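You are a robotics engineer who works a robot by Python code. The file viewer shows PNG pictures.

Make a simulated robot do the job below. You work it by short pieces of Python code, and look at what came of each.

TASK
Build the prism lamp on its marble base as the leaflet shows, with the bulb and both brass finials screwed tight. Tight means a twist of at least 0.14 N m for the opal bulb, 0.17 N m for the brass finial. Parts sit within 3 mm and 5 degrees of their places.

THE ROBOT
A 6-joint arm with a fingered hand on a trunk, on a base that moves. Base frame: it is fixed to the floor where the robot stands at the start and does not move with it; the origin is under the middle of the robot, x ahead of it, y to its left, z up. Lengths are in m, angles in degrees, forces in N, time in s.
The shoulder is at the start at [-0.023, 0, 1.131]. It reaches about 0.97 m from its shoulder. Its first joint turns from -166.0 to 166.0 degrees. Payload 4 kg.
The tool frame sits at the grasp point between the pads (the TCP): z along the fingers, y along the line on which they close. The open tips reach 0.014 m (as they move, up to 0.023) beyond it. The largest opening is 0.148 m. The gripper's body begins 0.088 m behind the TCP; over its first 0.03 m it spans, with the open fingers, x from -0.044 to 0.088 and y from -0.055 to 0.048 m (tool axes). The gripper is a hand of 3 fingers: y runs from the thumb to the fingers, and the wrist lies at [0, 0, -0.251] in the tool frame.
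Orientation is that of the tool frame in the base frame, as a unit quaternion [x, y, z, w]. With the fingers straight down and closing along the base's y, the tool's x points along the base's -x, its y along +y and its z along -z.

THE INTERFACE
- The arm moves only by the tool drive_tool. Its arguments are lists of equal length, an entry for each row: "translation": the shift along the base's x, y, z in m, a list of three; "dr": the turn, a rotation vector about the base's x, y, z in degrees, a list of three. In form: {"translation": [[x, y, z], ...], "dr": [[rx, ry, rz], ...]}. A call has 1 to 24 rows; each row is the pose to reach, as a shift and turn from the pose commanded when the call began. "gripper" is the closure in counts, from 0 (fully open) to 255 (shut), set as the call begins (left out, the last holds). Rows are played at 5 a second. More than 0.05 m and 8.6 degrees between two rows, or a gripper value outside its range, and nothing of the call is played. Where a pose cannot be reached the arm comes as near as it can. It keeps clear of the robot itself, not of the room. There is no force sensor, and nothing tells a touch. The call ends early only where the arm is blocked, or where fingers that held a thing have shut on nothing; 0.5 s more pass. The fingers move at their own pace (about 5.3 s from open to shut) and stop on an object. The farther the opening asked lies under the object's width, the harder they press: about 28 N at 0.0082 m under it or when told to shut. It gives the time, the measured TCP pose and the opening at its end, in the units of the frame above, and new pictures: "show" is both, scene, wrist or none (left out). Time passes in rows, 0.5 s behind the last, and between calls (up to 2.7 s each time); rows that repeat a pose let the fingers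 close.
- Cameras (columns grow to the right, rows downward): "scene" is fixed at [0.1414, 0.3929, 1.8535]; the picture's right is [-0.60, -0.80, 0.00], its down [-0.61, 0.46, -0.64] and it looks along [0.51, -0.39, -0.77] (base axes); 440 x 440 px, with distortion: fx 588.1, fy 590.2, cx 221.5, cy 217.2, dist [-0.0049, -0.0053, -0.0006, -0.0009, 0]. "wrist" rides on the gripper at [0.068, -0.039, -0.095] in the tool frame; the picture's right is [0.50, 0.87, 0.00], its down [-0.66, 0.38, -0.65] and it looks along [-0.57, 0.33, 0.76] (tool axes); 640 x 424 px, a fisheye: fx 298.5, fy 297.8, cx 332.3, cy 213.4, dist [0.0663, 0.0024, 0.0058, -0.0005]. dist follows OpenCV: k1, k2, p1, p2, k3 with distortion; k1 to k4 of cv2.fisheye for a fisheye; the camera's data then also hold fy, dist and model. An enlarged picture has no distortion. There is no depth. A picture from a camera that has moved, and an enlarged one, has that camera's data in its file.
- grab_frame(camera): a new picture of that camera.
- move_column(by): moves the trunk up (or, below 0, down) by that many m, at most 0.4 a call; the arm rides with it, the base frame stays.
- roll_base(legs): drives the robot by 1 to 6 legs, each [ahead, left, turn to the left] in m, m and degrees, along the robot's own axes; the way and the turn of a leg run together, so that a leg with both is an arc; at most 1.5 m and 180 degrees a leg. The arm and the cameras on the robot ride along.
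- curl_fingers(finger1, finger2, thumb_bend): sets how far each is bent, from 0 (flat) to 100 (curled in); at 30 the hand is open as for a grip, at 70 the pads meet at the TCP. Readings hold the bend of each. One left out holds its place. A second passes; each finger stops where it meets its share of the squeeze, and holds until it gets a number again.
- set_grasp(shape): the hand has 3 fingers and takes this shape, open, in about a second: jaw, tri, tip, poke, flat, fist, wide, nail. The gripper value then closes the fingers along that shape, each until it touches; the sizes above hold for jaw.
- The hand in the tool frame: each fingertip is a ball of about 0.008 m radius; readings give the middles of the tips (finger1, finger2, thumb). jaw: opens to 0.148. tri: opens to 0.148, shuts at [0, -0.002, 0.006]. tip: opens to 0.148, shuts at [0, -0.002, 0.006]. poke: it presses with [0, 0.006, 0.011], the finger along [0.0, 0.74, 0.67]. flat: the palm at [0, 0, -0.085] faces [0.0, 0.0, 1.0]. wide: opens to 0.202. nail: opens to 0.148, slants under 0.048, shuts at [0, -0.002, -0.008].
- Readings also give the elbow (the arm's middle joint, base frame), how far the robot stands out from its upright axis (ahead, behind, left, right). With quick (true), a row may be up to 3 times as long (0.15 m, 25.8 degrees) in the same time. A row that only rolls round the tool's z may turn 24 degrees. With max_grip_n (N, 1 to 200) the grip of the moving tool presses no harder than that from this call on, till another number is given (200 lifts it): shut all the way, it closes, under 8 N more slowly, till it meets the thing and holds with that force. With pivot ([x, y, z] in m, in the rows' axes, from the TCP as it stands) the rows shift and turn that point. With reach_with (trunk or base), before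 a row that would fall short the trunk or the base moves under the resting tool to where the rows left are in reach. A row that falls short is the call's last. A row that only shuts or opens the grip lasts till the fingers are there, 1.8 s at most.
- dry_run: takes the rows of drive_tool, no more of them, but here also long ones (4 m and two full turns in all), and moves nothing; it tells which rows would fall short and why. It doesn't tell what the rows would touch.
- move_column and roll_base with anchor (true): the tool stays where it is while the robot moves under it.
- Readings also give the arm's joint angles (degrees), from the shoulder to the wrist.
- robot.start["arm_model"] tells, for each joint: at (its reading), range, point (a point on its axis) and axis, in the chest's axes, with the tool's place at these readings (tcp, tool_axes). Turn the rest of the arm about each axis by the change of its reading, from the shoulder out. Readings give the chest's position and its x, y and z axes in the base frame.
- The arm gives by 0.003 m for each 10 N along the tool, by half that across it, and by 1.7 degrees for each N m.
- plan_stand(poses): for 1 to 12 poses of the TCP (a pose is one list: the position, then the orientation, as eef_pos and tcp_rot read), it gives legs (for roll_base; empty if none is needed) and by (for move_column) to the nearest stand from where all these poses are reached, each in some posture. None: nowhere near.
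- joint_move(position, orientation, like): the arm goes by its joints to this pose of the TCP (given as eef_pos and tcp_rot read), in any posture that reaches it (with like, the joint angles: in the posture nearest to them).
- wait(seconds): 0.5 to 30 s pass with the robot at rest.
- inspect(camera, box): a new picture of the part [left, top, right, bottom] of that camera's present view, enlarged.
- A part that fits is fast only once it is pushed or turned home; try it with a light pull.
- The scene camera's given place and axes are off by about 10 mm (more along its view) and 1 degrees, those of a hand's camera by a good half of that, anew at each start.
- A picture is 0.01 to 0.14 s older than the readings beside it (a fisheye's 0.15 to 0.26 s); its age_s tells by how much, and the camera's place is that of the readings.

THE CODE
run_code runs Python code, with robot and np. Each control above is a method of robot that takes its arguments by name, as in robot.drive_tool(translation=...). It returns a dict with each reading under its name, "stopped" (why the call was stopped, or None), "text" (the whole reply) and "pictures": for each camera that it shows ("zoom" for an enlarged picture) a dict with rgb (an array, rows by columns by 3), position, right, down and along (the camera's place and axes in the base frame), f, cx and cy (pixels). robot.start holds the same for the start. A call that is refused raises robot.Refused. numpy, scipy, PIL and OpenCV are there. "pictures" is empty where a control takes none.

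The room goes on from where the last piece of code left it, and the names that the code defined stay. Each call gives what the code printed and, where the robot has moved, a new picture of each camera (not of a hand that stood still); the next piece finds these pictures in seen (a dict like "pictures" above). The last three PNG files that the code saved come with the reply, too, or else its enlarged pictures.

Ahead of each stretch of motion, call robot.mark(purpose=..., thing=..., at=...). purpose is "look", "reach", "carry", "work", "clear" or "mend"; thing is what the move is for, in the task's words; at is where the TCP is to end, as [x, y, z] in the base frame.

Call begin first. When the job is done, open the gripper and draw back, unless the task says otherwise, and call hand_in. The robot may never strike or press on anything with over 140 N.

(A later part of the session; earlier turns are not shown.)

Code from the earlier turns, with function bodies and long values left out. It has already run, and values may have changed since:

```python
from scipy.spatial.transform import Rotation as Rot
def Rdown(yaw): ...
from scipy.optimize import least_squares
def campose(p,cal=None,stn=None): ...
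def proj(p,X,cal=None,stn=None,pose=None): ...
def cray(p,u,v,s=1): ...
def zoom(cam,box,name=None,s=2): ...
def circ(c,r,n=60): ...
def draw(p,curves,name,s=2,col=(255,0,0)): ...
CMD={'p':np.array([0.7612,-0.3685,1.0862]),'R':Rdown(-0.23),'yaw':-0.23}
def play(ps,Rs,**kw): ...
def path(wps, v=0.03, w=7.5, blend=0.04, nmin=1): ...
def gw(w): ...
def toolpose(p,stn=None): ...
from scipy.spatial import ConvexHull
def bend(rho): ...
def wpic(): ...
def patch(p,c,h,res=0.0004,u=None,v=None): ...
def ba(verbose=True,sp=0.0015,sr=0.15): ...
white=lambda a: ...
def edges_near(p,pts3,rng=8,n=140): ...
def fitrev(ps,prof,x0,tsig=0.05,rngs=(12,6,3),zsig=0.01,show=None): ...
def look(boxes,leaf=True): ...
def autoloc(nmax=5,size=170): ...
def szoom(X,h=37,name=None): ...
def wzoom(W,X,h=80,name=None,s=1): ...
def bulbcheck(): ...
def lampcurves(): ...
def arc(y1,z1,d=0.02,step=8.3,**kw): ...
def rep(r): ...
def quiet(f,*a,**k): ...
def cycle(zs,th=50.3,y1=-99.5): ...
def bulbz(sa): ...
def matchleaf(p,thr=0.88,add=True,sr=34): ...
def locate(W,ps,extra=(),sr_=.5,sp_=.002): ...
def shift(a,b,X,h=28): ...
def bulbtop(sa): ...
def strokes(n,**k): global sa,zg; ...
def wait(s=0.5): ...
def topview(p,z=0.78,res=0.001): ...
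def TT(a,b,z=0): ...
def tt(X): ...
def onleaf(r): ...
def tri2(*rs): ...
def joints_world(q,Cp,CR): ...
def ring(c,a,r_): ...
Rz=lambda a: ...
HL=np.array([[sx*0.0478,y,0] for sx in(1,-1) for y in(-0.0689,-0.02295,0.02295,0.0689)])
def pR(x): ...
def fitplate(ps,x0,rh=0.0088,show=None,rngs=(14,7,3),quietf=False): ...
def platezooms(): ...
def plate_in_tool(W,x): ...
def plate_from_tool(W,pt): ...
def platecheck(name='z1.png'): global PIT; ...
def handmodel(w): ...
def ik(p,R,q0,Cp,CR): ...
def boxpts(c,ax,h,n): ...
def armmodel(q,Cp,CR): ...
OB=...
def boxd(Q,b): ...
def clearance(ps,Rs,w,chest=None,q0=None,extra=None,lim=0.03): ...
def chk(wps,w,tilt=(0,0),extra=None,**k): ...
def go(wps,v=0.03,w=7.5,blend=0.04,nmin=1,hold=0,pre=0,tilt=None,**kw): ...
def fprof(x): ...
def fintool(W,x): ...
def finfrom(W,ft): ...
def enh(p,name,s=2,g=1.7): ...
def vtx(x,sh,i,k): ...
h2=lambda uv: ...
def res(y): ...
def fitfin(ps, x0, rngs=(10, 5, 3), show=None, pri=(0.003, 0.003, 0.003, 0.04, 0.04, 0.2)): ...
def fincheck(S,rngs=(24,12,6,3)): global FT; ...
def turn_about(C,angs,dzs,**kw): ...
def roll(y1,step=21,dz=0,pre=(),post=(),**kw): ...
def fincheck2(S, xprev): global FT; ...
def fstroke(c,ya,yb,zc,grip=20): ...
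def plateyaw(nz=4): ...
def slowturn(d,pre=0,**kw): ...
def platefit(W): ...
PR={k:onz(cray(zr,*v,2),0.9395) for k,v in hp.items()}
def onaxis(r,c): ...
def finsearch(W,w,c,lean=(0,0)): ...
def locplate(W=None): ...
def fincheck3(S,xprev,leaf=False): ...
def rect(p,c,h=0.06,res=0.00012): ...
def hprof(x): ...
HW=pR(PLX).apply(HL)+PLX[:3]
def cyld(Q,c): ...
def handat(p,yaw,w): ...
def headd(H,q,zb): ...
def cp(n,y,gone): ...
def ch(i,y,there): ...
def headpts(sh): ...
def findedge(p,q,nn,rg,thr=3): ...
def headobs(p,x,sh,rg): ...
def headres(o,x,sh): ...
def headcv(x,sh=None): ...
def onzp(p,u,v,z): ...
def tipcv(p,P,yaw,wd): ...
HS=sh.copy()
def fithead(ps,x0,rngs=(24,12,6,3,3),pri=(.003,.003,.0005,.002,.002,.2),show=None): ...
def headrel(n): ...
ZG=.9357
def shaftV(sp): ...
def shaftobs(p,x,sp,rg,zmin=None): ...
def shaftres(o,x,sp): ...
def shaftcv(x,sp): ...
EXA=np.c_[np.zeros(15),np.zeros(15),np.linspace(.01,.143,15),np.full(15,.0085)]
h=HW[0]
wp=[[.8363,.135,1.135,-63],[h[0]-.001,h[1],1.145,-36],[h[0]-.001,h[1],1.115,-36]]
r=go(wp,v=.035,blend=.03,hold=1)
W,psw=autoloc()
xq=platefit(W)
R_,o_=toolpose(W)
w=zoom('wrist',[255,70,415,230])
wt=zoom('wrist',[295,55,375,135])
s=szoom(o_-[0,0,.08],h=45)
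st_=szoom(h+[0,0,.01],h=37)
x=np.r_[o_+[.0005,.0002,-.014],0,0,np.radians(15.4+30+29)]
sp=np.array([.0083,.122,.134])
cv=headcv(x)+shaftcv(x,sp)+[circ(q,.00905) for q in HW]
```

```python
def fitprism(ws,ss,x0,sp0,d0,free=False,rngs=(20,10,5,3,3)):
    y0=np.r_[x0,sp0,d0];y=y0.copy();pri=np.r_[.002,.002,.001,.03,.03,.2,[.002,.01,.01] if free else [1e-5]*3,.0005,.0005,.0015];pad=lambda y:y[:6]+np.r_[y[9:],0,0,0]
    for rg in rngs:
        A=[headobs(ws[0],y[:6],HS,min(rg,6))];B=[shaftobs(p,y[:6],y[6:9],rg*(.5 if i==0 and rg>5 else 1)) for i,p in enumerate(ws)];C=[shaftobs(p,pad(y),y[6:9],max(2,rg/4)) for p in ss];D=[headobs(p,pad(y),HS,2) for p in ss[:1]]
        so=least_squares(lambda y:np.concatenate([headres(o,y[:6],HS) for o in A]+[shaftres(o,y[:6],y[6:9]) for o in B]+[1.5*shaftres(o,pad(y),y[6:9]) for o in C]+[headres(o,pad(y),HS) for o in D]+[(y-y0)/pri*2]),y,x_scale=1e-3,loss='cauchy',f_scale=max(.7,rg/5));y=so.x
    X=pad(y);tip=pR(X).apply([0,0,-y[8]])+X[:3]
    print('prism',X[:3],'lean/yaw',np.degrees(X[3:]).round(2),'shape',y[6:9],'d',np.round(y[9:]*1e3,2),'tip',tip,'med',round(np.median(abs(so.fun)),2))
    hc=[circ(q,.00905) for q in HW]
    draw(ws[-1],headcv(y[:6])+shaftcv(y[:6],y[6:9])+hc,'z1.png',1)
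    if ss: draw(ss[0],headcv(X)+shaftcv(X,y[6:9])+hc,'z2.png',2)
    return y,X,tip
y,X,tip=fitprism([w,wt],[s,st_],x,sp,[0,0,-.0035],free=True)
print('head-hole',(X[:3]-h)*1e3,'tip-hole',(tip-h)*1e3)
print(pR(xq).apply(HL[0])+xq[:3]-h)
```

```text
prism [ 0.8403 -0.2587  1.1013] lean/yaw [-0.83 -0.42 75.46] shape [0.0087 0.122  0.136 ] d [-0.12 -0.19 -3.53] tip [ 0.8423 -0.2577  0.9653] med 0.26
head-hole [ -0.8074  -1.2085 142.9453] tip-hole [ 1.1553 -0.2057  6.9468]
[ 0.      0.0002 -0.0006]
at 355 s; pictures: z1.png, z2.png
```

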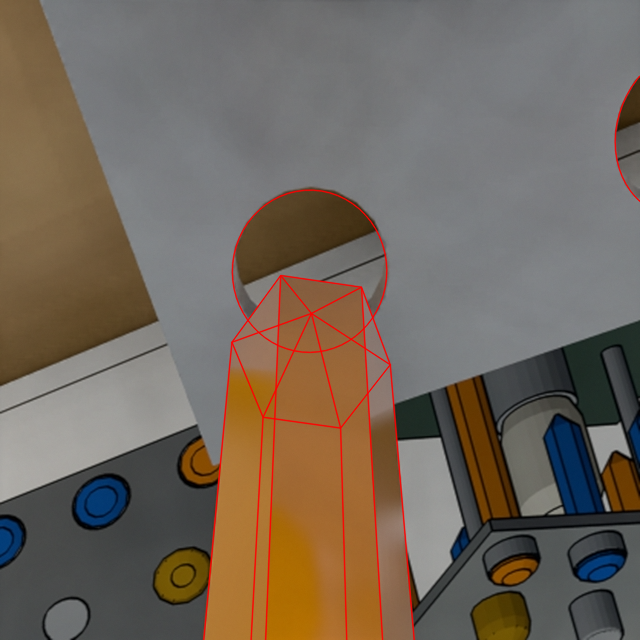

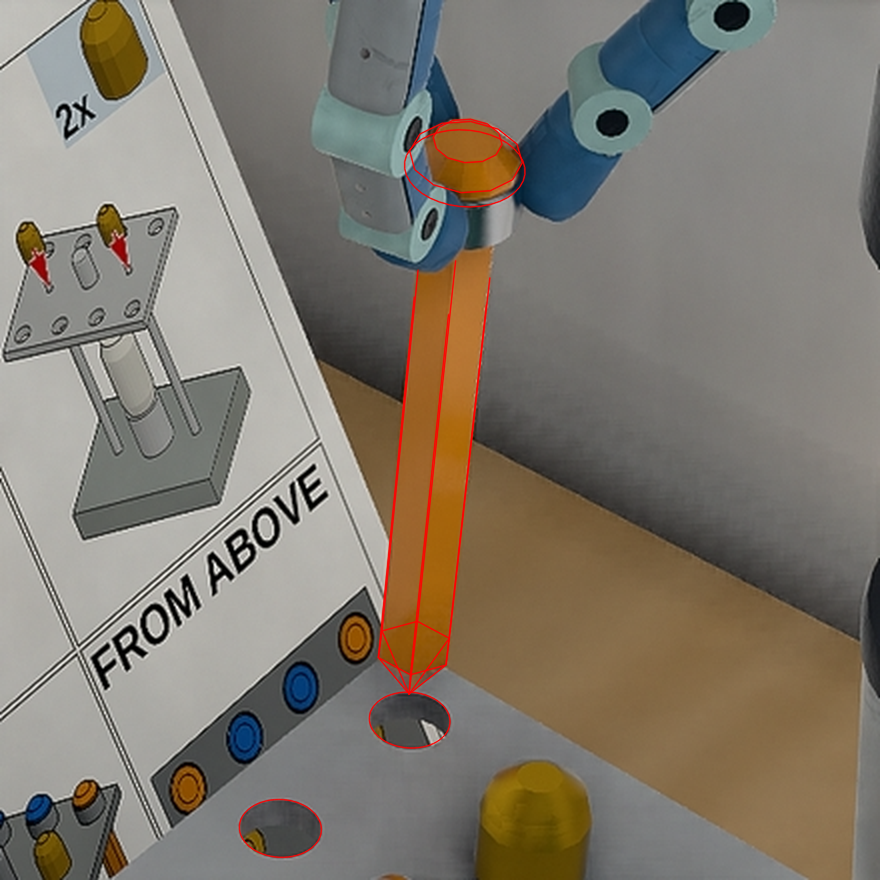

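```python
SPA=y[6:9].copy();c0=CMD['p'].copy();XT=(R_.T@(y[:3]-o_),Rot.from_matrix(R_).inv()*pR(y))
def xfrom(R_,o_,XT):
    R=Rot.from_matrix(R_)*XT[1];z=R.apply([0,0,1]);e=R.apply([1,0,0]);return np.r_[o_+R_@XT[0],z[:2],np.arctan2(e[1],e[0])]
r=go([[c0[0]-.001,c0[1]+.0003,c0[2]-.016,-36],[c0[0]-.0007,c0[1]+.0005,c0[2]-.05,-36]],v=.008,blend=.005)
W,psw=autoloc();R_,o_=toolpose(W);x=xfrom(R_,o_,XT);w=zoom('wrist',[255,70,415,230]);s=szoom(o_-[0,0,.08],h=45)
X=x.copy();X[2]+=CMD['p'][2]+.0003-o_[2];hc=[circ(q,.00905) for q in HW]
draw(w,headcv(x)+shaftcv(x,SPA)+hc,'z1.png',1);draw(s,headcv(X)+shaftcv(X,SPA)+hc,'z2.png',2);print((X[:3]-h)*1e3,np.degrees(X[3:]))
```

```text
st 175 cmd [ 0.8394 -0.257   1.065 ] [-36.   0.   0.]
  t 357.1  pos [0.8424, -0.2569, 1.0647] ypr [-36.25   0.18  -0.18] fk [-36.12   0.13  -0.13] w 0.02 J7 -64.9 bend [65.0, 66.0, 65.0]
  EXTRA ["joints allow a turn about the tool's z of: [230.0, -100.0]"]
cam-tool [ 0.8409 -0.2564  1.0628] [-36.15   0.01  -0.2 ]
located 31 / 31 rms 0.3 [ 0.8396 -0.2567  1.066 ] [-36.21   0.09  -0.09] -cmd [0.12 0.27 0.96] [-0.21  0.09 -0.09]
[-1.32    1.1919 92.8807] [-0.8879 -0.2042 75.3728]
at 357 s; pictures: scene, wrist, z1.png, z2.png
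```

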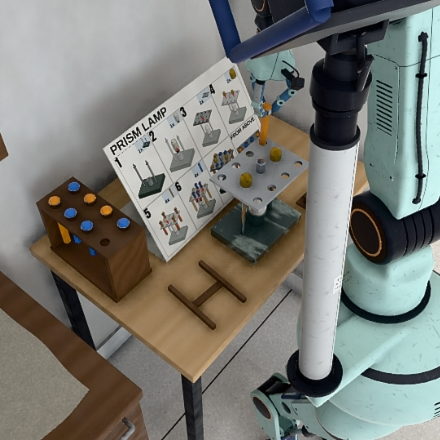

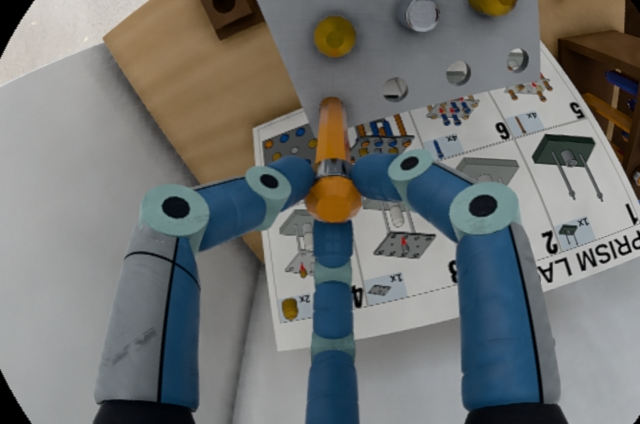

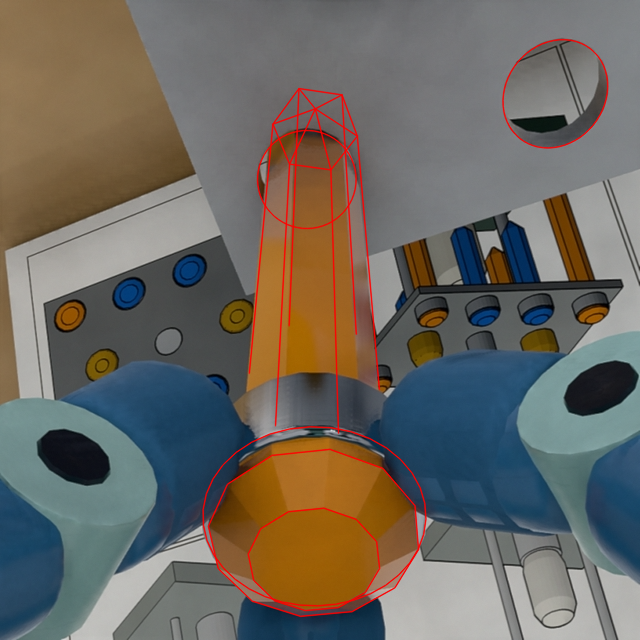

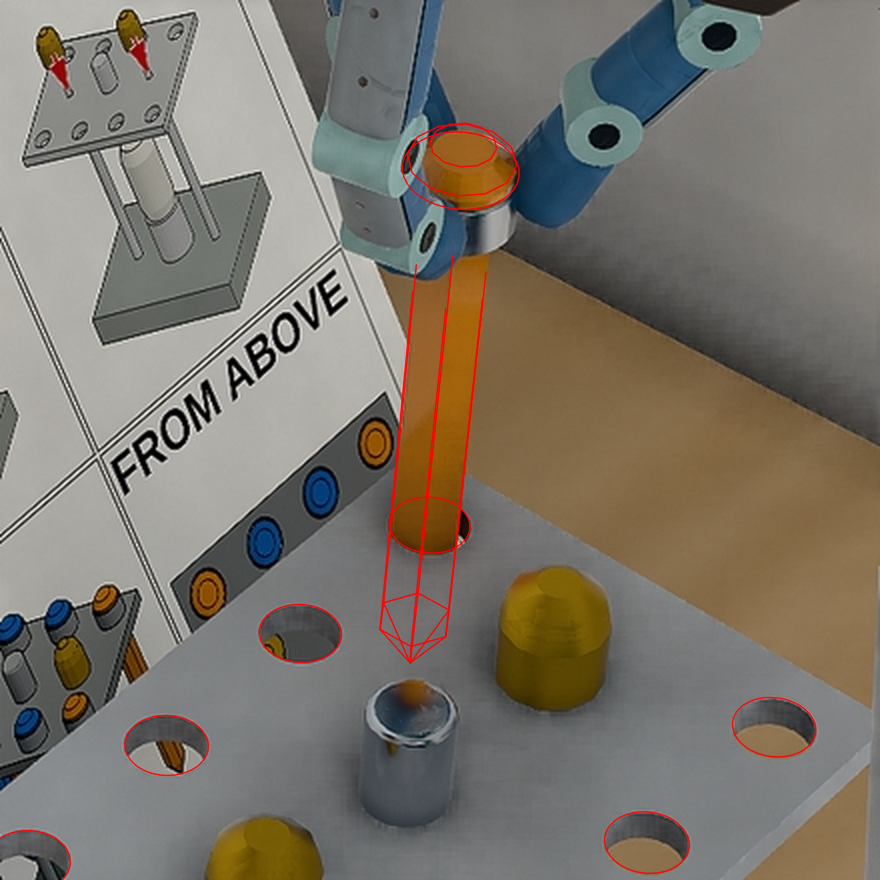

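```python
r=go([[.8397,-.2578,1.05,-36],[.8405,-.258,.9733,-36]],v=.012,blend=.005)
W,psw=autoloc();R_,o_=toolpose(W);x=xfrom(R_,o_,XT);w=zoom('wrist',[275,125,390,240]);s=szoom(h+[0,0,.0],h=37)
draw(w,headcv(x)+hc,'z1.png',1);draw(s,hc[1:]+[circ(h,.0123)],'z2.png',2);print((x[:3]-h)*1e3,np.degrees(x[3:]))
```

```text
st 176 cmd [ 0.8405 -0.258   0.9733] [-36.   0.   0.]
  t 359.4  pos [0.8434, -0.2588, 0.9739] ypr [-36.22  -0.18   0.18] fk [-36.14  -0.12   0.19] w 0.0205 J7 -64.9 bend [65.0, 66.0, 65.0]
  EXTRA ["joints allow a turn about the tool's z of: [230.0, -100.0]"]
cam-tool [ 0.8427 -0.258   0.9718] [-36.08  -0.09   0.19]
located 14 / 14 rms 0.49 [ 0.8419 -0.2575  0.9759] [-36.22  -0.02   0.27] -cmd [1.38 0.45 2.57] [-0.22 -0.02  0.27]
[1.0235 0.3008 3.4476] [-0.9983  0.1616 75.3636]
at 359 s; pictures: scene, wrist, z1.png, z2.png
```

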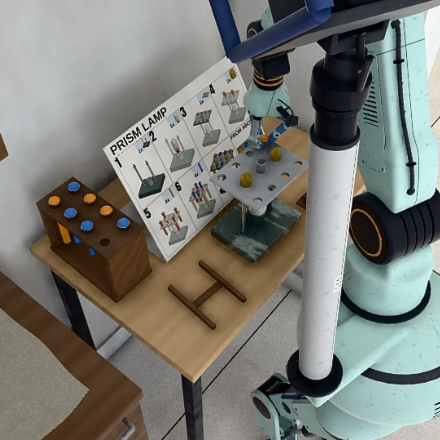

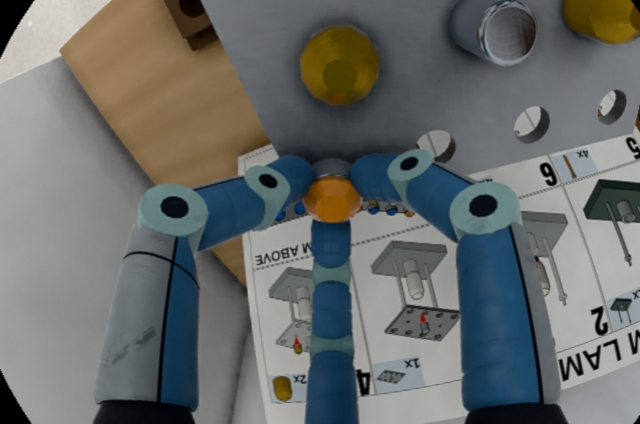

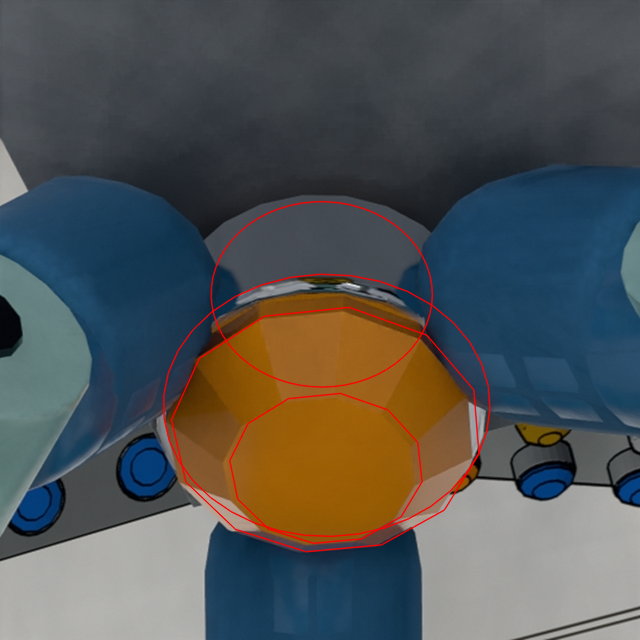

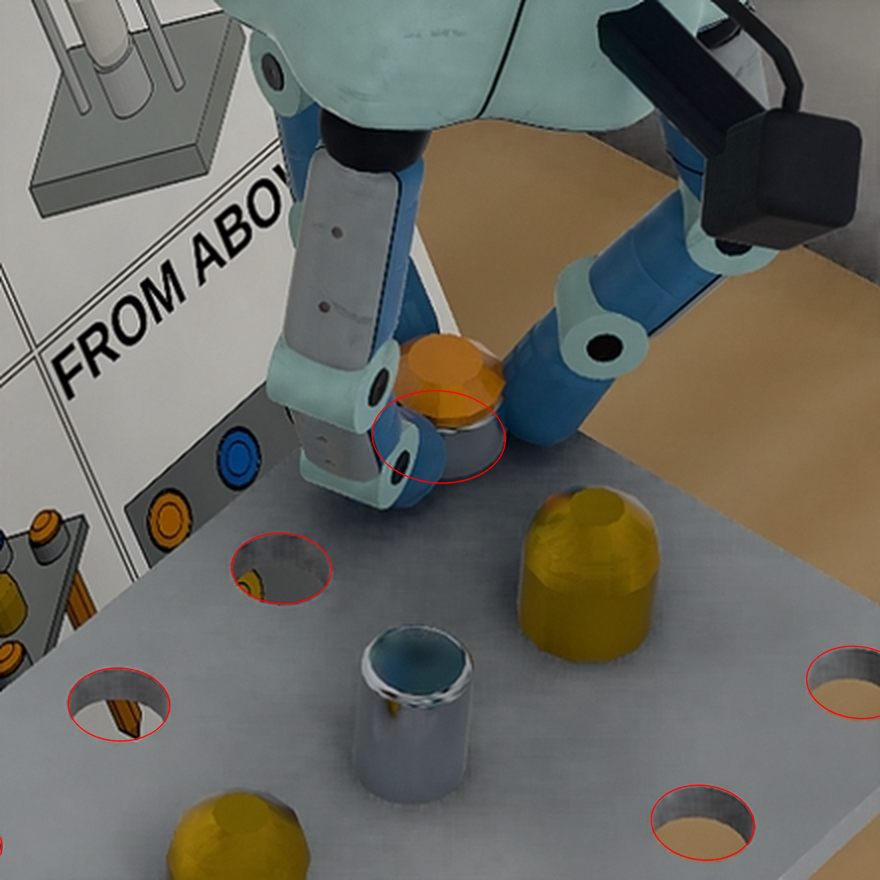

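```python
def release():
    c=CMD['p'].copy();robot.mark(purpose='clear',thing=THING[0],at=[c[0],c[1],1.03])
    return play([c],[CMD['R']],gripper=gw(.031))
THING=['amber prism']
def topre(n,yaw,off=(-.0008,-.001),via=(),zc=1.035):
    P_=PR[n];c=CMD['p'];THING[0]='amber prism' if n[0]=='a' else 'blue prism'
    wp=[[c[0],c[1],zc,CMD['yaw']]]+list(via)+[[P_[0]+off[0],P_[1]+off[1],1.01,yaw],[P_[0]+off[0],P_[1]+off[1],.960,yaw]]
    return wp
r=release()
wp=topre('a_l3',-29,via=[[.86,.02,1.04,-31]],zc=1.04);chk(wp,.031,v=.04,blend=[.03,.1,.03])
```

```text
st 177 cmd [ 0.8405 -0.258   0.9733] [-36.   0.   0.]
  t 360.5  pos [0.845, -0.2582, 0.9737] ypr [-36.22  -0.22   0.07] fk [-36.24  -0.12   0.17] w 0.0293 J7 -64.7 bend [62.0, 63.0, 63.0]
  EXTRA ["joints allow a turn about the tool's z of: [230.0, -100.0]"]
16 rows
clear mm {'hand-plate': (16.8, 0), 'hand-fin1': (19.7, 0), 'hand-leaflet': (20.3, 10), 'hand-heads': (6.0, 15), 'hand-rack': (25.0, 15)} q [-35.6  47.3   0.   62.1  -4.7  64.7 -23.8] ikerr 0.0
at 361 s; pictures: scene, wrist
```

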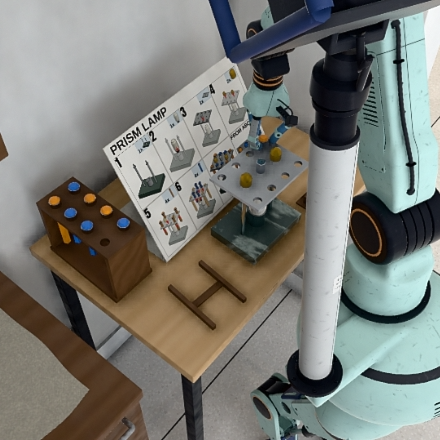

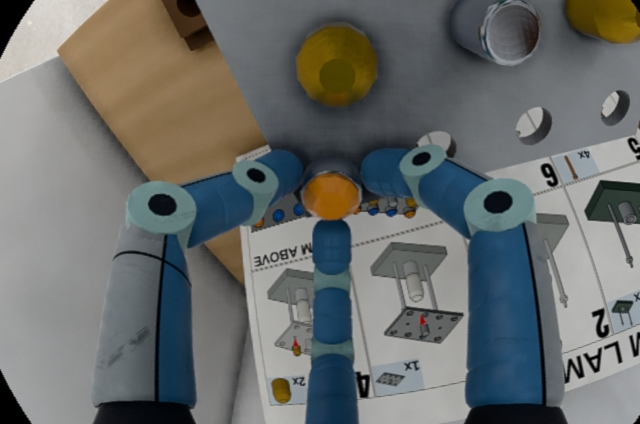

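```python
def reach(n,yaw,**k):
    wp=topre(n,yaw,**k);bl=[.03]+[.1]*(len(wp)-3)+[.03];chk(wp,.031,v=.04,blend=bl)
    robot.mark(purpose='reach',thing=THING[0],at=[PR[n][0],PR[n][1],ZG]);go(wp,v=.04,blend=bl,hold=1)
    try: W=autoloc()[0]
    except Exception as e: print('noloc',e);W=wpic()
    R_,o_=toolpose(W);X=np.r_[PR[n][:2],.921];w=wzoom(W,X+[0,0,.012],55)
    x=fithead([w],np.r_[X,0,0,np.radians(12)],show=['z1.png']);print('head-tool mm',np.round((x[:3]-o_)*1e3,2))
    s=szoom(PR[n]);draw(s,tipcv(s,np.r_[o_[:2],CMD['p'][2]],yaw,.030),'z2.png',2);return x[:3]-o_
d=reach('a_l3',-29,via=[[.845,.045,1.04,-31]],zc=1.04)
s=szoom(np.array([0.80,-0.22,0.92]),h=50,name='z3.png')
```

```text
17 rows
clear mm {'hand-plate': (16.1, 0), 'hand-fin1': (19.7, 0), 'hand-heads': (6.0, 16), 'hand-rack': (25.0, 16)} q [-35.6  47.3   0.   62.1  -4.7  64.7 -23.8] ikerr 0.0
st 178 cmd [0.9825 0.1789 0.96  ] [-29.   0.   0.]
  t 364.4  pos [0.9843, 0.1777, 0.9615] ypr [-29.18  -0.05   0.25] fk [-29.12  -0.02   0.25] w 0.0289 J7 -23.6 bend [62.0, 62.0, 62.0]
  EXTRA ["joints allow a turn about the tool's z of: [190.0, -140.0]"]
cam-tool [0.9826 0.1785 0.9608] [-29.12  -0.06   0.22]
located 16 / 16 rms 0.43 [0.9822 0.1773 0.9621] [-29.09   0.18   0.36] -cmd [-0.3  -1.56  2.13] [-0.09  0.18  0.36]
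head [0.9833 0.18   0.921 ] [-0.01 -0.   13.02] med 0.27
head-tool mm [  1.09   2.64 -41.16]
at 364 s; pictures: scene, wrist, z1.png, z2.png, z3.png
```

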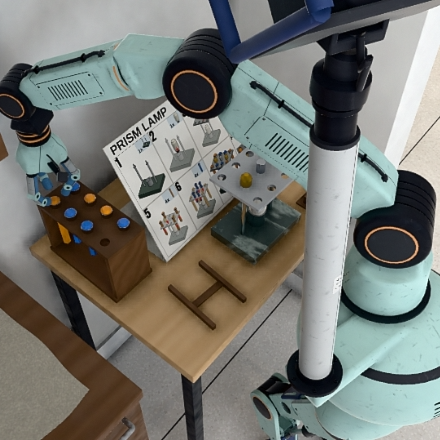

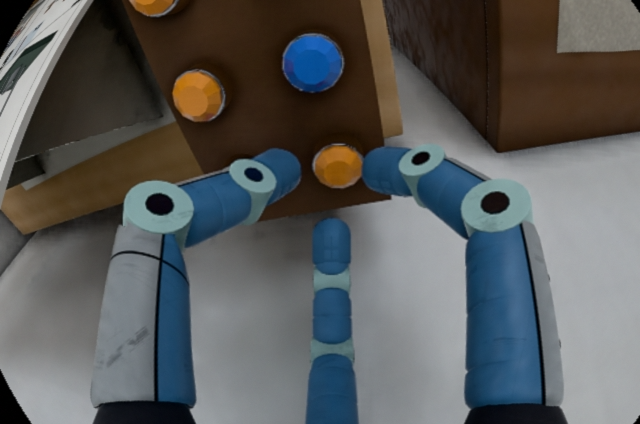

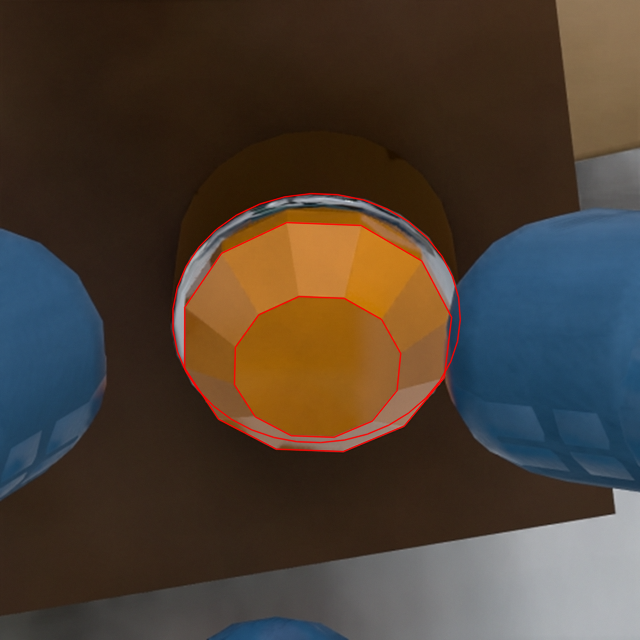

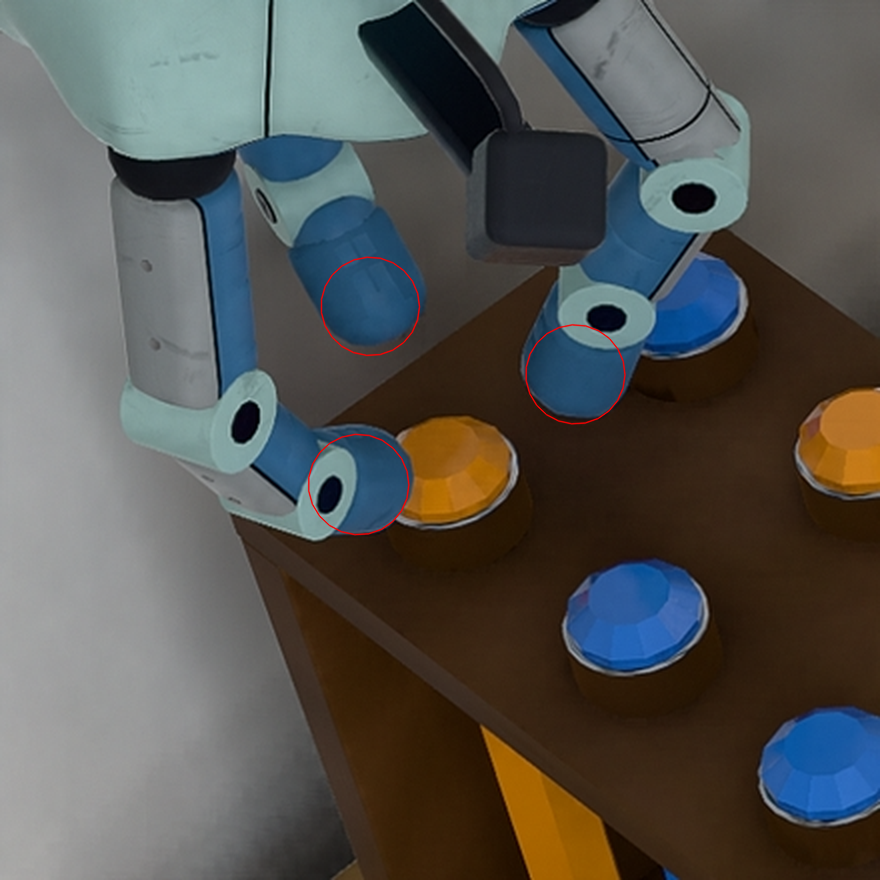

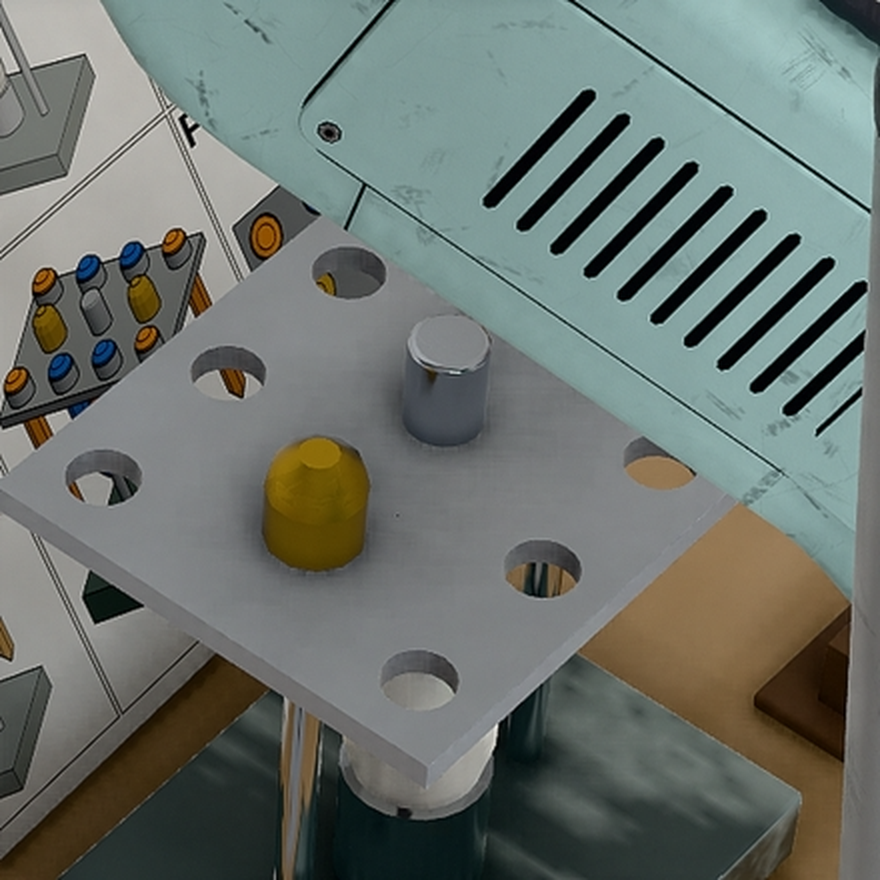

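```python
c=CMD['p'];r=go([[c[0]+.0007,c[1]+.0022,.95,-29],[c[0]+.0007,c[1]+.0022,ZG-.0003,-29]],v=.012,blend=.003)
W,x=headrel('a_l3')
c=CMD['p'];ps_=[[c[0],c[1],z_] for z_ in(1.0,1.07,1.08,1.09,1.10,1.11)];play(ps_,[Rdown(-29)]*6,dry=True)
ps_=[[c[0],c[1],1.085],[c[0]-.02,c[1]-.012,1.115],[c[0]-.05,c[1]-.03,1.14]];play(ps_,[Rdown(-29)]*3,dry=True)
for p_ in ps_: clearance([p_],[Rdown(-29)],.021)
```

```text
st 179 cmd [0.9832 0.1811 0.9354] [-29.   0.   0.]
  t 365.7  pos [0.9859, 0.182, 0.9362] ypr [-29.18  -0.05   0.25] fk [-29.    -0.11   0.18] w 0.0289 J7 -23.4 bend [62.0, 62.0, 62.0]
  EXTRA ["joints allow a turn about the tool's z of: [190.0, -140.0]"]
cam-tool [0.9854 0.1803 0.934 ] [-29.1   -0.07   0.29]
head [0.9854 0.1794 0.9191] [ 0.   -0.01 12.73] med 0.38
head-tool mm [ -0.    -0.88 -14.94]
every row is in reach
fingertips at the last pose, as now bent (base frame): [[0.973, 0.2, 1.104], [1.008, 0.181, 1.104], [0.974, 0.161, 1.104]]
every row is in reach
fingertips at the last pose, as now bent (base frame): [[0.923, 0.17, 1.134], [0.958, 0.151, 1.134], [0.924, 0.131, 1.134]]
clear mm {} q [-36.5  42.7   0.   50.2  -4.4  81.3 -24.2] ikerr 0.0
clear mm {} q [-36.9  37.    0.   55.8  -4.4  81.5 -23.8] ikerr 0.0
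clear mm {} q [-37.5  29.6   0.   64.7  -4.5  79.9 -23.1] ikerr 0.0
at 366 s; pictures: scene, wrist, z1.png
```

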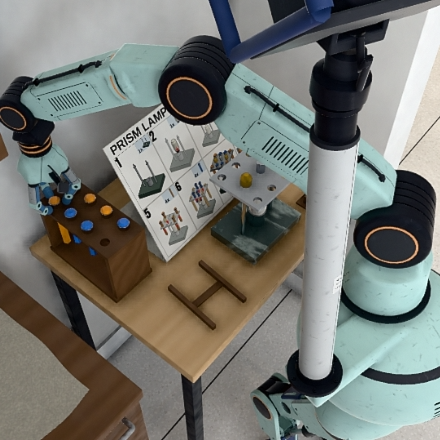

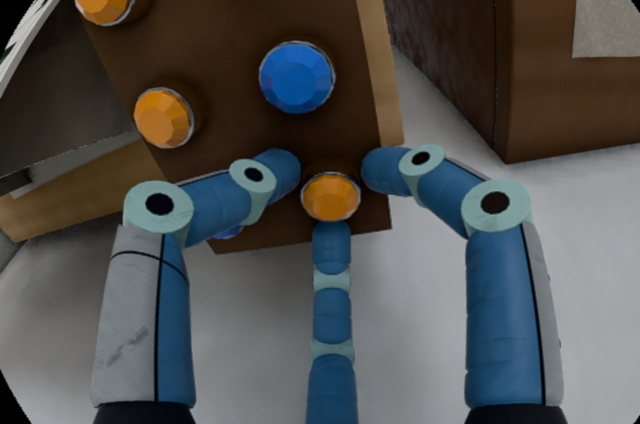

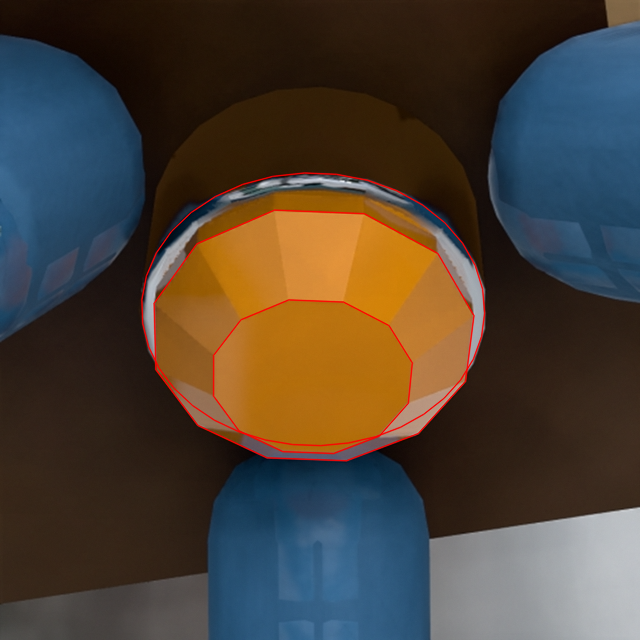

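```python
def path2(wps,vs,blend,w=7.5):
    P_=[np.r_[CMD['p'],CMD['yaw']]]+[np.array(x,float) for x in wps];pts=[P_[0]];sp_=[]
    for i in range(1,len(P_)-1):
        a,b,c=P_[i-1:i+2];la=np.linalg.norm((b-a)[:3]);lc=np.linalg.norm((c-b)[:3]);b1,b2=np.broadcast_to(blend[i-1],2)
        s=b+(a-b)*min(.5,b1/la);e=b+(c-b)*min(.5,b2/lc)
        for t in np.linspace(0,1,12): pts.append((1-t)**2*s+2*t*(1-t)*b+t*t*e);sp_.append(vs[i-1]*(1-t)+vs[i]*t)
    pts=np.array(pts+[P_[-1]]);sp_=np.array(sp_+[vs[-1]]);d=np.diff(pts,axis=0)
    L=np.r_[0,np.cumsum(np.maximum(np.linalg.norm(d[:,:3],axis=1)/sp_,np.abs(d[:,3])/w)+1e-9)];n=int(np.ceil(L[-1]))
    while True:
        wt=np.minimum(1,np.minimum(np.arange(1,n+1),np.arange(n,0,-1))/2.5)
        if wt.sum()>=L[-1]: break
        n+=1
    s=np.cumsum(wt)/wt.sum()*L[-1];return np.array([np.interp(s,L,pts[:,k]) for k in range(4)]).T
def go2(rows,**kw):
    assert len(rows)<=24,len(rows)
    r=play(list(rows[:,:3]),[Rdown(y) for y in rows[:,3]],**kw);CMD['yaw']=rows[-1,3]
    if r['stopped']: raise RuntimeError(r['text'])
    return r
def grip(dxy=(0,0)):
    c=CMD['p']+[dxy[0],dxy[1],0];n=1 if dxy==(0,0) else 2;r=play([c]*n,[CMD['R']]*n,gripper=255,max_grip_n=15);assert .017<r['width']<.024,r['width'];return r
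def carryrows(i,yaw,sp,via):
    c=CMD['p'];h=HW[i];L=sp[2]+.0145;zl=.921+L+.035;zh=h[2]+L+.0065
    wp=[[c[0],c[1],zl,CMD['yaw']]]+[[v_[0],v_[1],v_[2]+L,v_[3]] for v_ in via]+[[h[0]-.0005,h[1]+.0005,zh+.042,yaw],[h[0]-.0005,h[1]+.0005,zh,yaw]]
    rows=path2(wp,[.022]+[.046]*(len(via)+1)+[.016],[(.018,.03)]+[.1]*len(via)+[(.04,.018)])
    print(len(rows),'rows');n=15;clearance(rows[:,:3],[Rdown(y) for y in rows[:,3]],.021,extra=np.c_[np.zeros(n),np.zeros(n),np.linspace(.01,L-.008,n),np.full(n,.0087)]);return rows
OB['fin2']=(np.array([.7688,-.152,.972]),)+OB['fin1'][1:]
def hover(i,sp,ph,free=False):
    global XT
    h=HW[i];W,psw=autoloc();xq=platefit(W);R_,o_=toolpose(W);x=np.r_[o_+[0,0,-.0142],0,0,np.radians(ph)]
    w=zoom('wrist',[255,70,415,230]);wt=wzoom(W,x[:3]-[0,0,sp[1]],40);s=szoom(o_-[0,0,sp[2]/2+.012],h=45);st_=szoom(h+[0,0,.01],h=37)
    x=fithead([w],x,rngs=(10,5,3),pri=(.002,.002,.001,.002,.002,.2))
    y,X,tip=fitprism([w,wt],[s,st_],x,sp,[0,0,CMD['p'][2]+.0003-o_[2]],free=free,rngs=(36,20,10,5,3,3))
    XT=(R_.T@(y[:3]-o_),Rot.from_matrix(R_).inv()*pR(y));print('head-hole',((X[:3]-h)*1e3).round(2),'tip-hole',((tip-h)*1e3).round(2),'in tool',(XT[0]*1e3).round(2),'hole seen',((pR(xq).apply(HL[i])+xq[:3]-h)*1e3).round(2));return y,X,tip
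rows=carryrows(3,-1,SPA,[[.85,.07,1.0,-15]]);assert len(rows)<=24
r=grip((0,-.0006))
rows=carryrows(3,-1,SPA,[[.85,.07,1.0,-15]]);print(rows)
robot.mark(purpose='carry',thing='amber prism',at=[HW[3,0],HW[3,1],.9735]);r=go2(rows)
y,X,tip=hover(3,SPA,42.8+28)
```

```text
20 rows
clear mm {'hand-rack': (8.9, 0), 'hand-heads': (-10.1, 0), 'held-rack': (-31.5, 0), 'held-heads': (-18.1, 4), 'held-plate': (5.8, 19), 'held-fin2': (28.5, 18)} q [-11.9  -5.    0.  117.5  -1.7  60.4 -76.5] ikerr 0.0
st 180 cmd [0.9832 0.1805 0.9354] [-29.   0.   0.]
  t 366.8  pos [0.9845, 0.1803, 0.9356] ypr [-29.18  -0.08   0.14] fk [-29.08  -0.02   0.24] w 0.0205 J7 -23.4 bend [65.0, 65.0, 65.0]
  EXTRA ["joints allow a turn about the tool's z of: [190.0, -140.0]"]
20 rows
clear mm {'hand-rack': (8.9, 0), 'hand-heads': (-10.1, 0), 'held-rack': (-32.1, 0), 'held-heads': (-18.0, 4), 'held-plate': (5.8, 19), 'held-fin2': (28.5, 18)} q [-11.9  -5.    0.  117.5  -1.7  60.4 -76.5] ikerr 0.0
[[  0.9832   0.1805   0.9439 -29.    ]
 [  0.9832   0.1805   0.9609 -29.    ]
 [  0.9832   0.1805   0.9821 -29.    ]
 [  0.9832   0.1805   1.0033 -29.    ]
 [  0.9832   0.1805   1.0245 -29.    ]
 [  0.9832   0.1805   1.0457 -29.    ]
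 [  0.9832   0.1805   1.067  -29.    ]
 [  0.9832   0.1805   1.0882 -29.    ]
 [  0.9689   0.1686   1.1105 -27.4949]
 [  0.9362   0.1415   1.122  -24.0598]
 [  0.9035   0.1135   1.1328 -20.5695]
 [  0.8752   0.0807   1.1418 -17.012 ]
 [  0.8532   0.0428   1.1484 -13.4809]
 [  0.8376   0.0015   1.1525 -10.0857]
 [  0.8276  -0.0417   1.1545  -6.8724]
 [  0.8189  -0.085    1.156   -3.7163]
 [  0.8125  -0.1172   1.1499  -1.3762]
 [  0.8114  -0.1223   1.1339  -1.    ]
 [  0.8114  -0.1223   1.1216  -1.    ]
 [  0.8114  -0.1223   1.1154  -1.    ]]
st 181 cmd [ 0.8114 -0.1223  1.1154] [-1.  0.  0.]
  t 371.3  pos [0.8137, -0.1239, 1.1144] ypr [-1.03 -0.23  0.23] fk [-0.88 -0.15  0.17] w 0.0204 J7 -76.2 bend [65.0, 65.0, 65.0]
  EXTRA ["joints allow a turn about the tool's z of: [240.0, -90.0]"]
cam-tool [ 0.8138 -0.1222  1.114 ] [-1.   -0.1   0.22]
located 40 / 40 rms 0.27 [ 0.8124 -0.1229  1.1161] [-0.95 -0.2   0.29] -cmd [ 0.94 -0.59  0.7 ] [ 0.05 -0.2   0.29]
plate [ 0.78   -0.1999  0.9585] lean/yaw [ 0.4301  0.2118 12.0393] dr 0.09 n 194 med 0.25
head [ 0.8134 -0.122   1.1023] [-0.    0.   68.91] med 0.25
prism [ 0.8133 -0.1221  1.1006] lean/yaw [-0.11  0.31 69.02] shape [0.0087 0.122  0.136 ] d [-0.27 -0.11 -1.57] tip [ 0.8136 -0.1228  0.9646] med 0.28
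head-hole [  1.37   0.73 142.22] tip-hole [1.64 0.   6.2 ] in tool [-1.13  1.02 13.93] hole seen [ 0.4   0.25 -0.45]
at 371 s; pictures: scene, wrist, z1.png, z2.png
```

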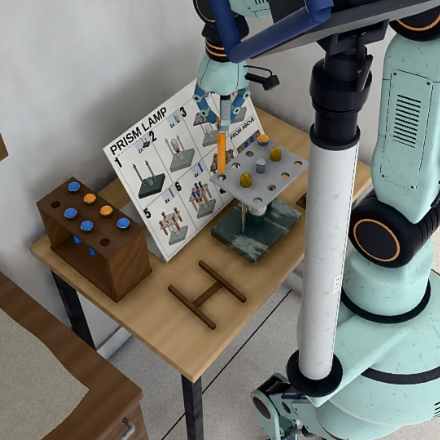

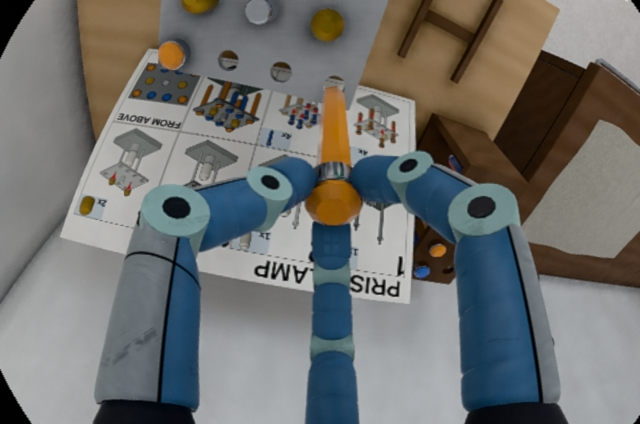

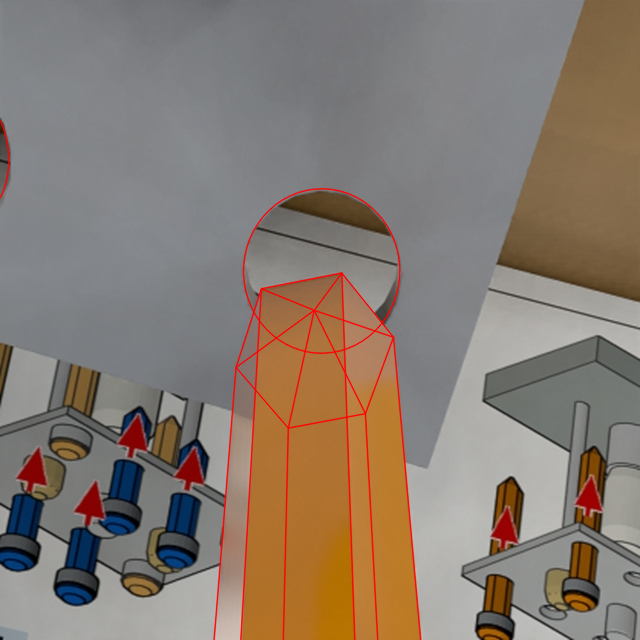

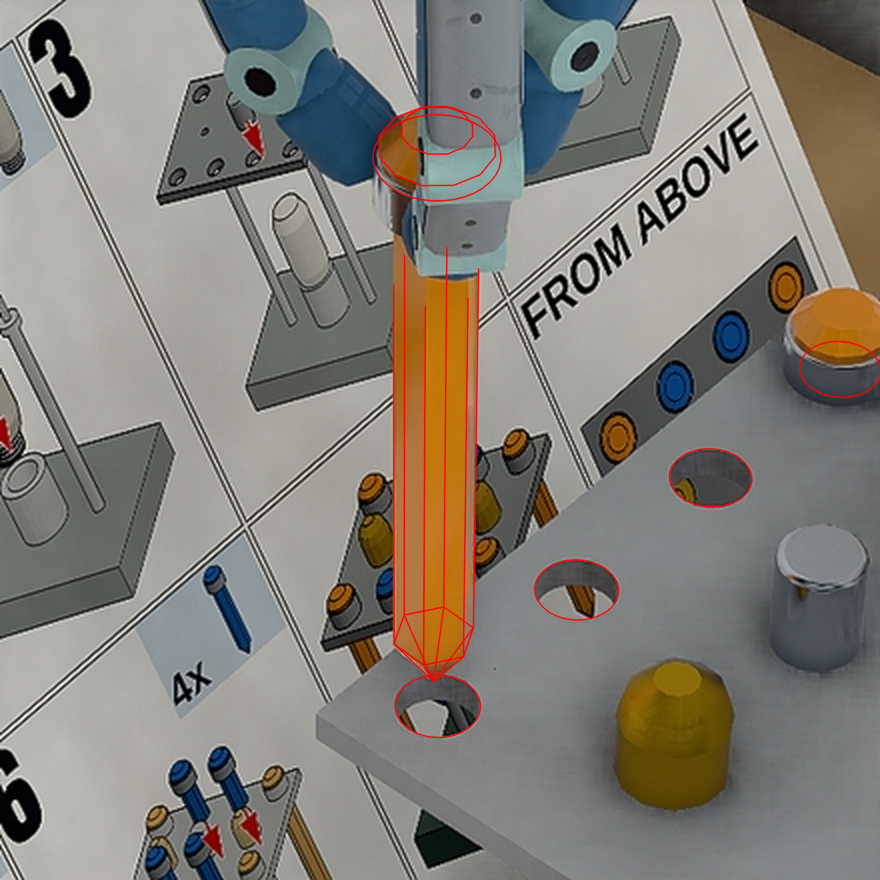

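```python
def insert(i,e,f,zs=.9733):
    c=CMD['p'];yw=CMD['yaw'];h=HW[i]
    rows=path2([[e[0],e[1],c[2]-.012,yw],[e[0],e[1],c[2]-.032,yw],[f[0],f[1],zs+.012,yw],[f[0],f[1],zs,yw]],[.008,.008,.015,.009],[.004,.006,.006]);go2(rows)
    W=autoloc()[0] if i<4 else locplate();R_,o_=toolpose(W);x=xfrom(R_,o_,XT);w=zoom('wrist',[275,125,390,240]);s=szoom(h,h=37)
    x2=fithead([w],x,rngs=(10,5,3),pri=(.002,.002,.002,.01,.01,.2),show=['z1.png']);draw(s,[circ(q,.00905) for q in HW]+headcv(np.r_[h,0,0,x[5]]),'z2.png',2);print('head-hole',((x2[:3]-h)*1e3).round(2),'slip',((x2[:3]-x[:3])*1e3).round(2))
insert(3,(.8101,-.1226),(.8101,-.1237))
```

```text
st 182 cmd [ 0.8101 -0.1237  0.9733] [-1.  0.  0.]
  t 374.4  pos [0.8129, -0.1231, 0.9729] ypr [-1.03 -0.11  0.23] fk [-0.91 -0.15  0.2 ] w 0.0205 J7 -75.4 bend [65.0, 65.0, 65.0]
  EXTRA ["joints allow a turn about the tool's z of: [250.0, -90.0]"]
cam-tool [ 0.8115 -0.1216  0.9718] [-0.99 -0.18  0.23]
located 16 / 17 rms 0.5 [ 0.8104 -0.123   0.9766] [-0.98 -0.22  0.32] -cmd [0.27 0.74 3.25] [ 0.02 -0.22  0.32]
head [ 0.8119 -0.1218  0.9623] [-0.33  0.5  69.6 ] med 0.2
head-hole [-0.05  1.06  3.94] slip [ 0.32  0.26 -0.27]
at 374 s; pictures: scene, wrist, z1.png, z2.png
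```

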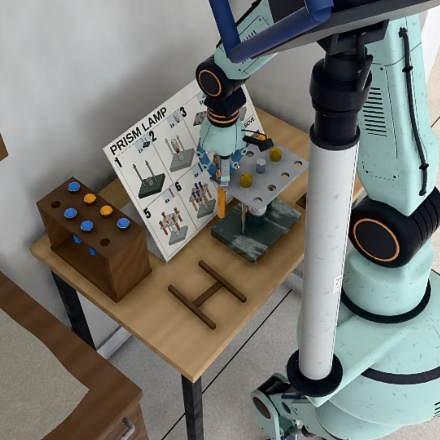

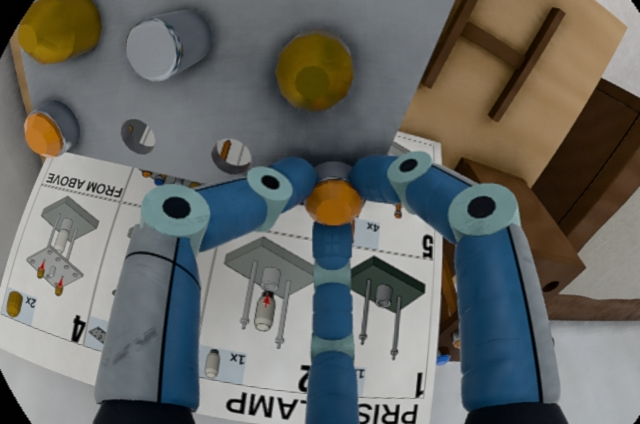

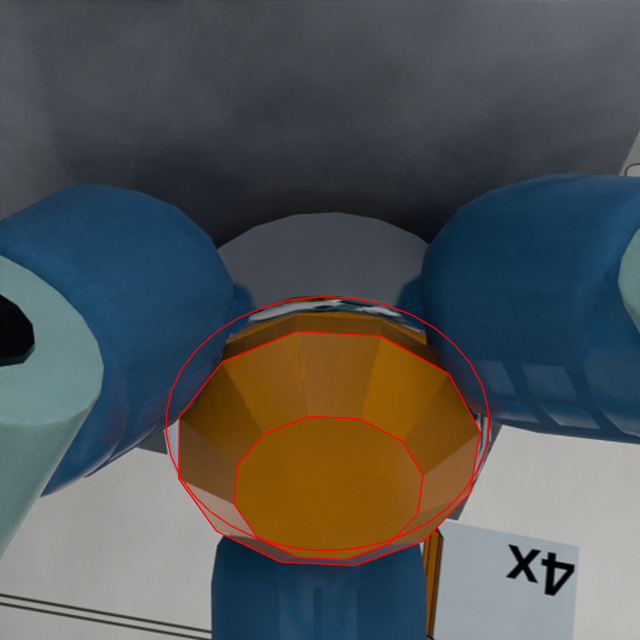

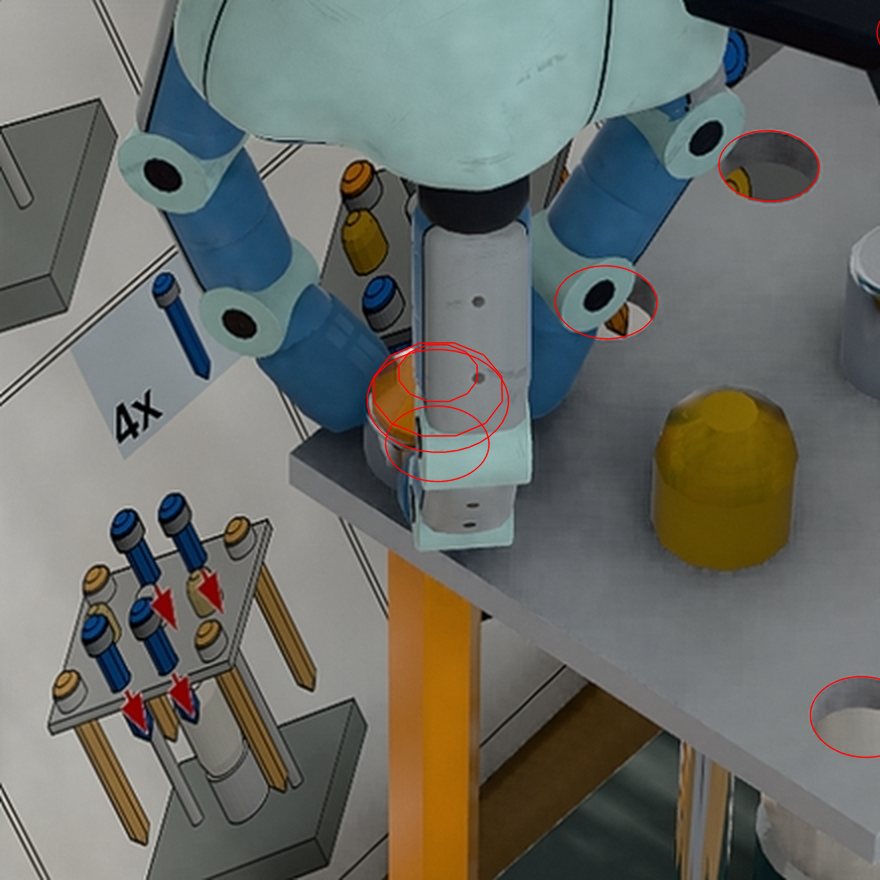

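```python
wp=topre('a_r1',13,off=(-.0003,-.0003),via=[[.83,.075,1.035,11]]);chk(wp+[[wp[-1][0],wp[-1][1],ZG,13]],.031,v=.04,blend=[.03,.1,.03,.003])
rows=path(wp,v=.01,blend=[.03,.1,.03]);dm=min(boxd(handat(q[:3],q[3],.031),OB['leaflet']) for q in rows);print(dm);assert dm>.012
r=release()
d=reach('a_r1',13,off=(-.0003,-.0003),via=[[.83,.075,1.035,11]])
s=szoom(np.array([0.80,-0.2,0.92]),h=55,name='z3.png')
```

```text
12 rows
clear mm {'hand-plate': (15.7, 0), 'hand-knob': (28.4, 0), 'hand-fin2': (17.8, 0), 'hand-heads': (-17.7, 11), 'hand-leaflet': (12.9, 11), 'hand-rack': (0.7, 11)} q [-34.3  32.9   0.   95.   -5.7  46.3 -65.1] ikerr 0.0
0.0203073602967586
st 183 cmd [ 0.8101 -0.1237  0.9733] [-1.  0.  0.]
  t 375.5  pos [0.8128, -0.123, 0.9734] ypr [-1.03 -0.23  0.23] fk [-0.92 -0.26  0.19] w 0.0292 J7 -75.4 bend [62.0, 62.0, 62.0]
  EXTRA ["joints allow a turn about the tool's z of: [250.0, -90.0]"]
11 rows
clear mm {'hand-plate': (16.3, 0), 'hand-knob': (28.6, 0), 'hand-fin2': (17.9, 0), 'hand-heads': (6.0, 10), 'hand-leaflet': (20.3, 10), 'hand-rack': (25.0, 10)} q [-34.5  30.7   0.   94.2  -5.4  49.2 -65.3] ikerr 0.0
st 184 cmd [0.8972 0.1068 0.96  ] [13.  0.  0.]
  t 378.3  pos [0.8971, 0.1083, 0.9605] ypr [12.86 -0.11 -0.01] fk [12.89 -0.2   0.15] w 0.031 J7 -64.6 bend [62.0, 62.0, 62.0]
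  EXTRA ["joints allow a turn about the tool's z of: [230.0, -100.0]"]
cam-tool [0.897  0.11   0.9588] [12.88 -0.21  0.15]
located 17 / 17 rms 0.56 [0.8955 0.1081 0.9594] [12.85 -0.19  0.25] -cmd [-1.71  1.34 -0.62] [-0.15 -0.19  0.25]
head [0.8975 0.1072 0.921 ] [-0.    0.   12.98] med 0.27
head-tool mm [  1.99  -0.93 -38.42]
at 378 s; pictures: scene, wrist, z1.png, z2.png, z3.png
```

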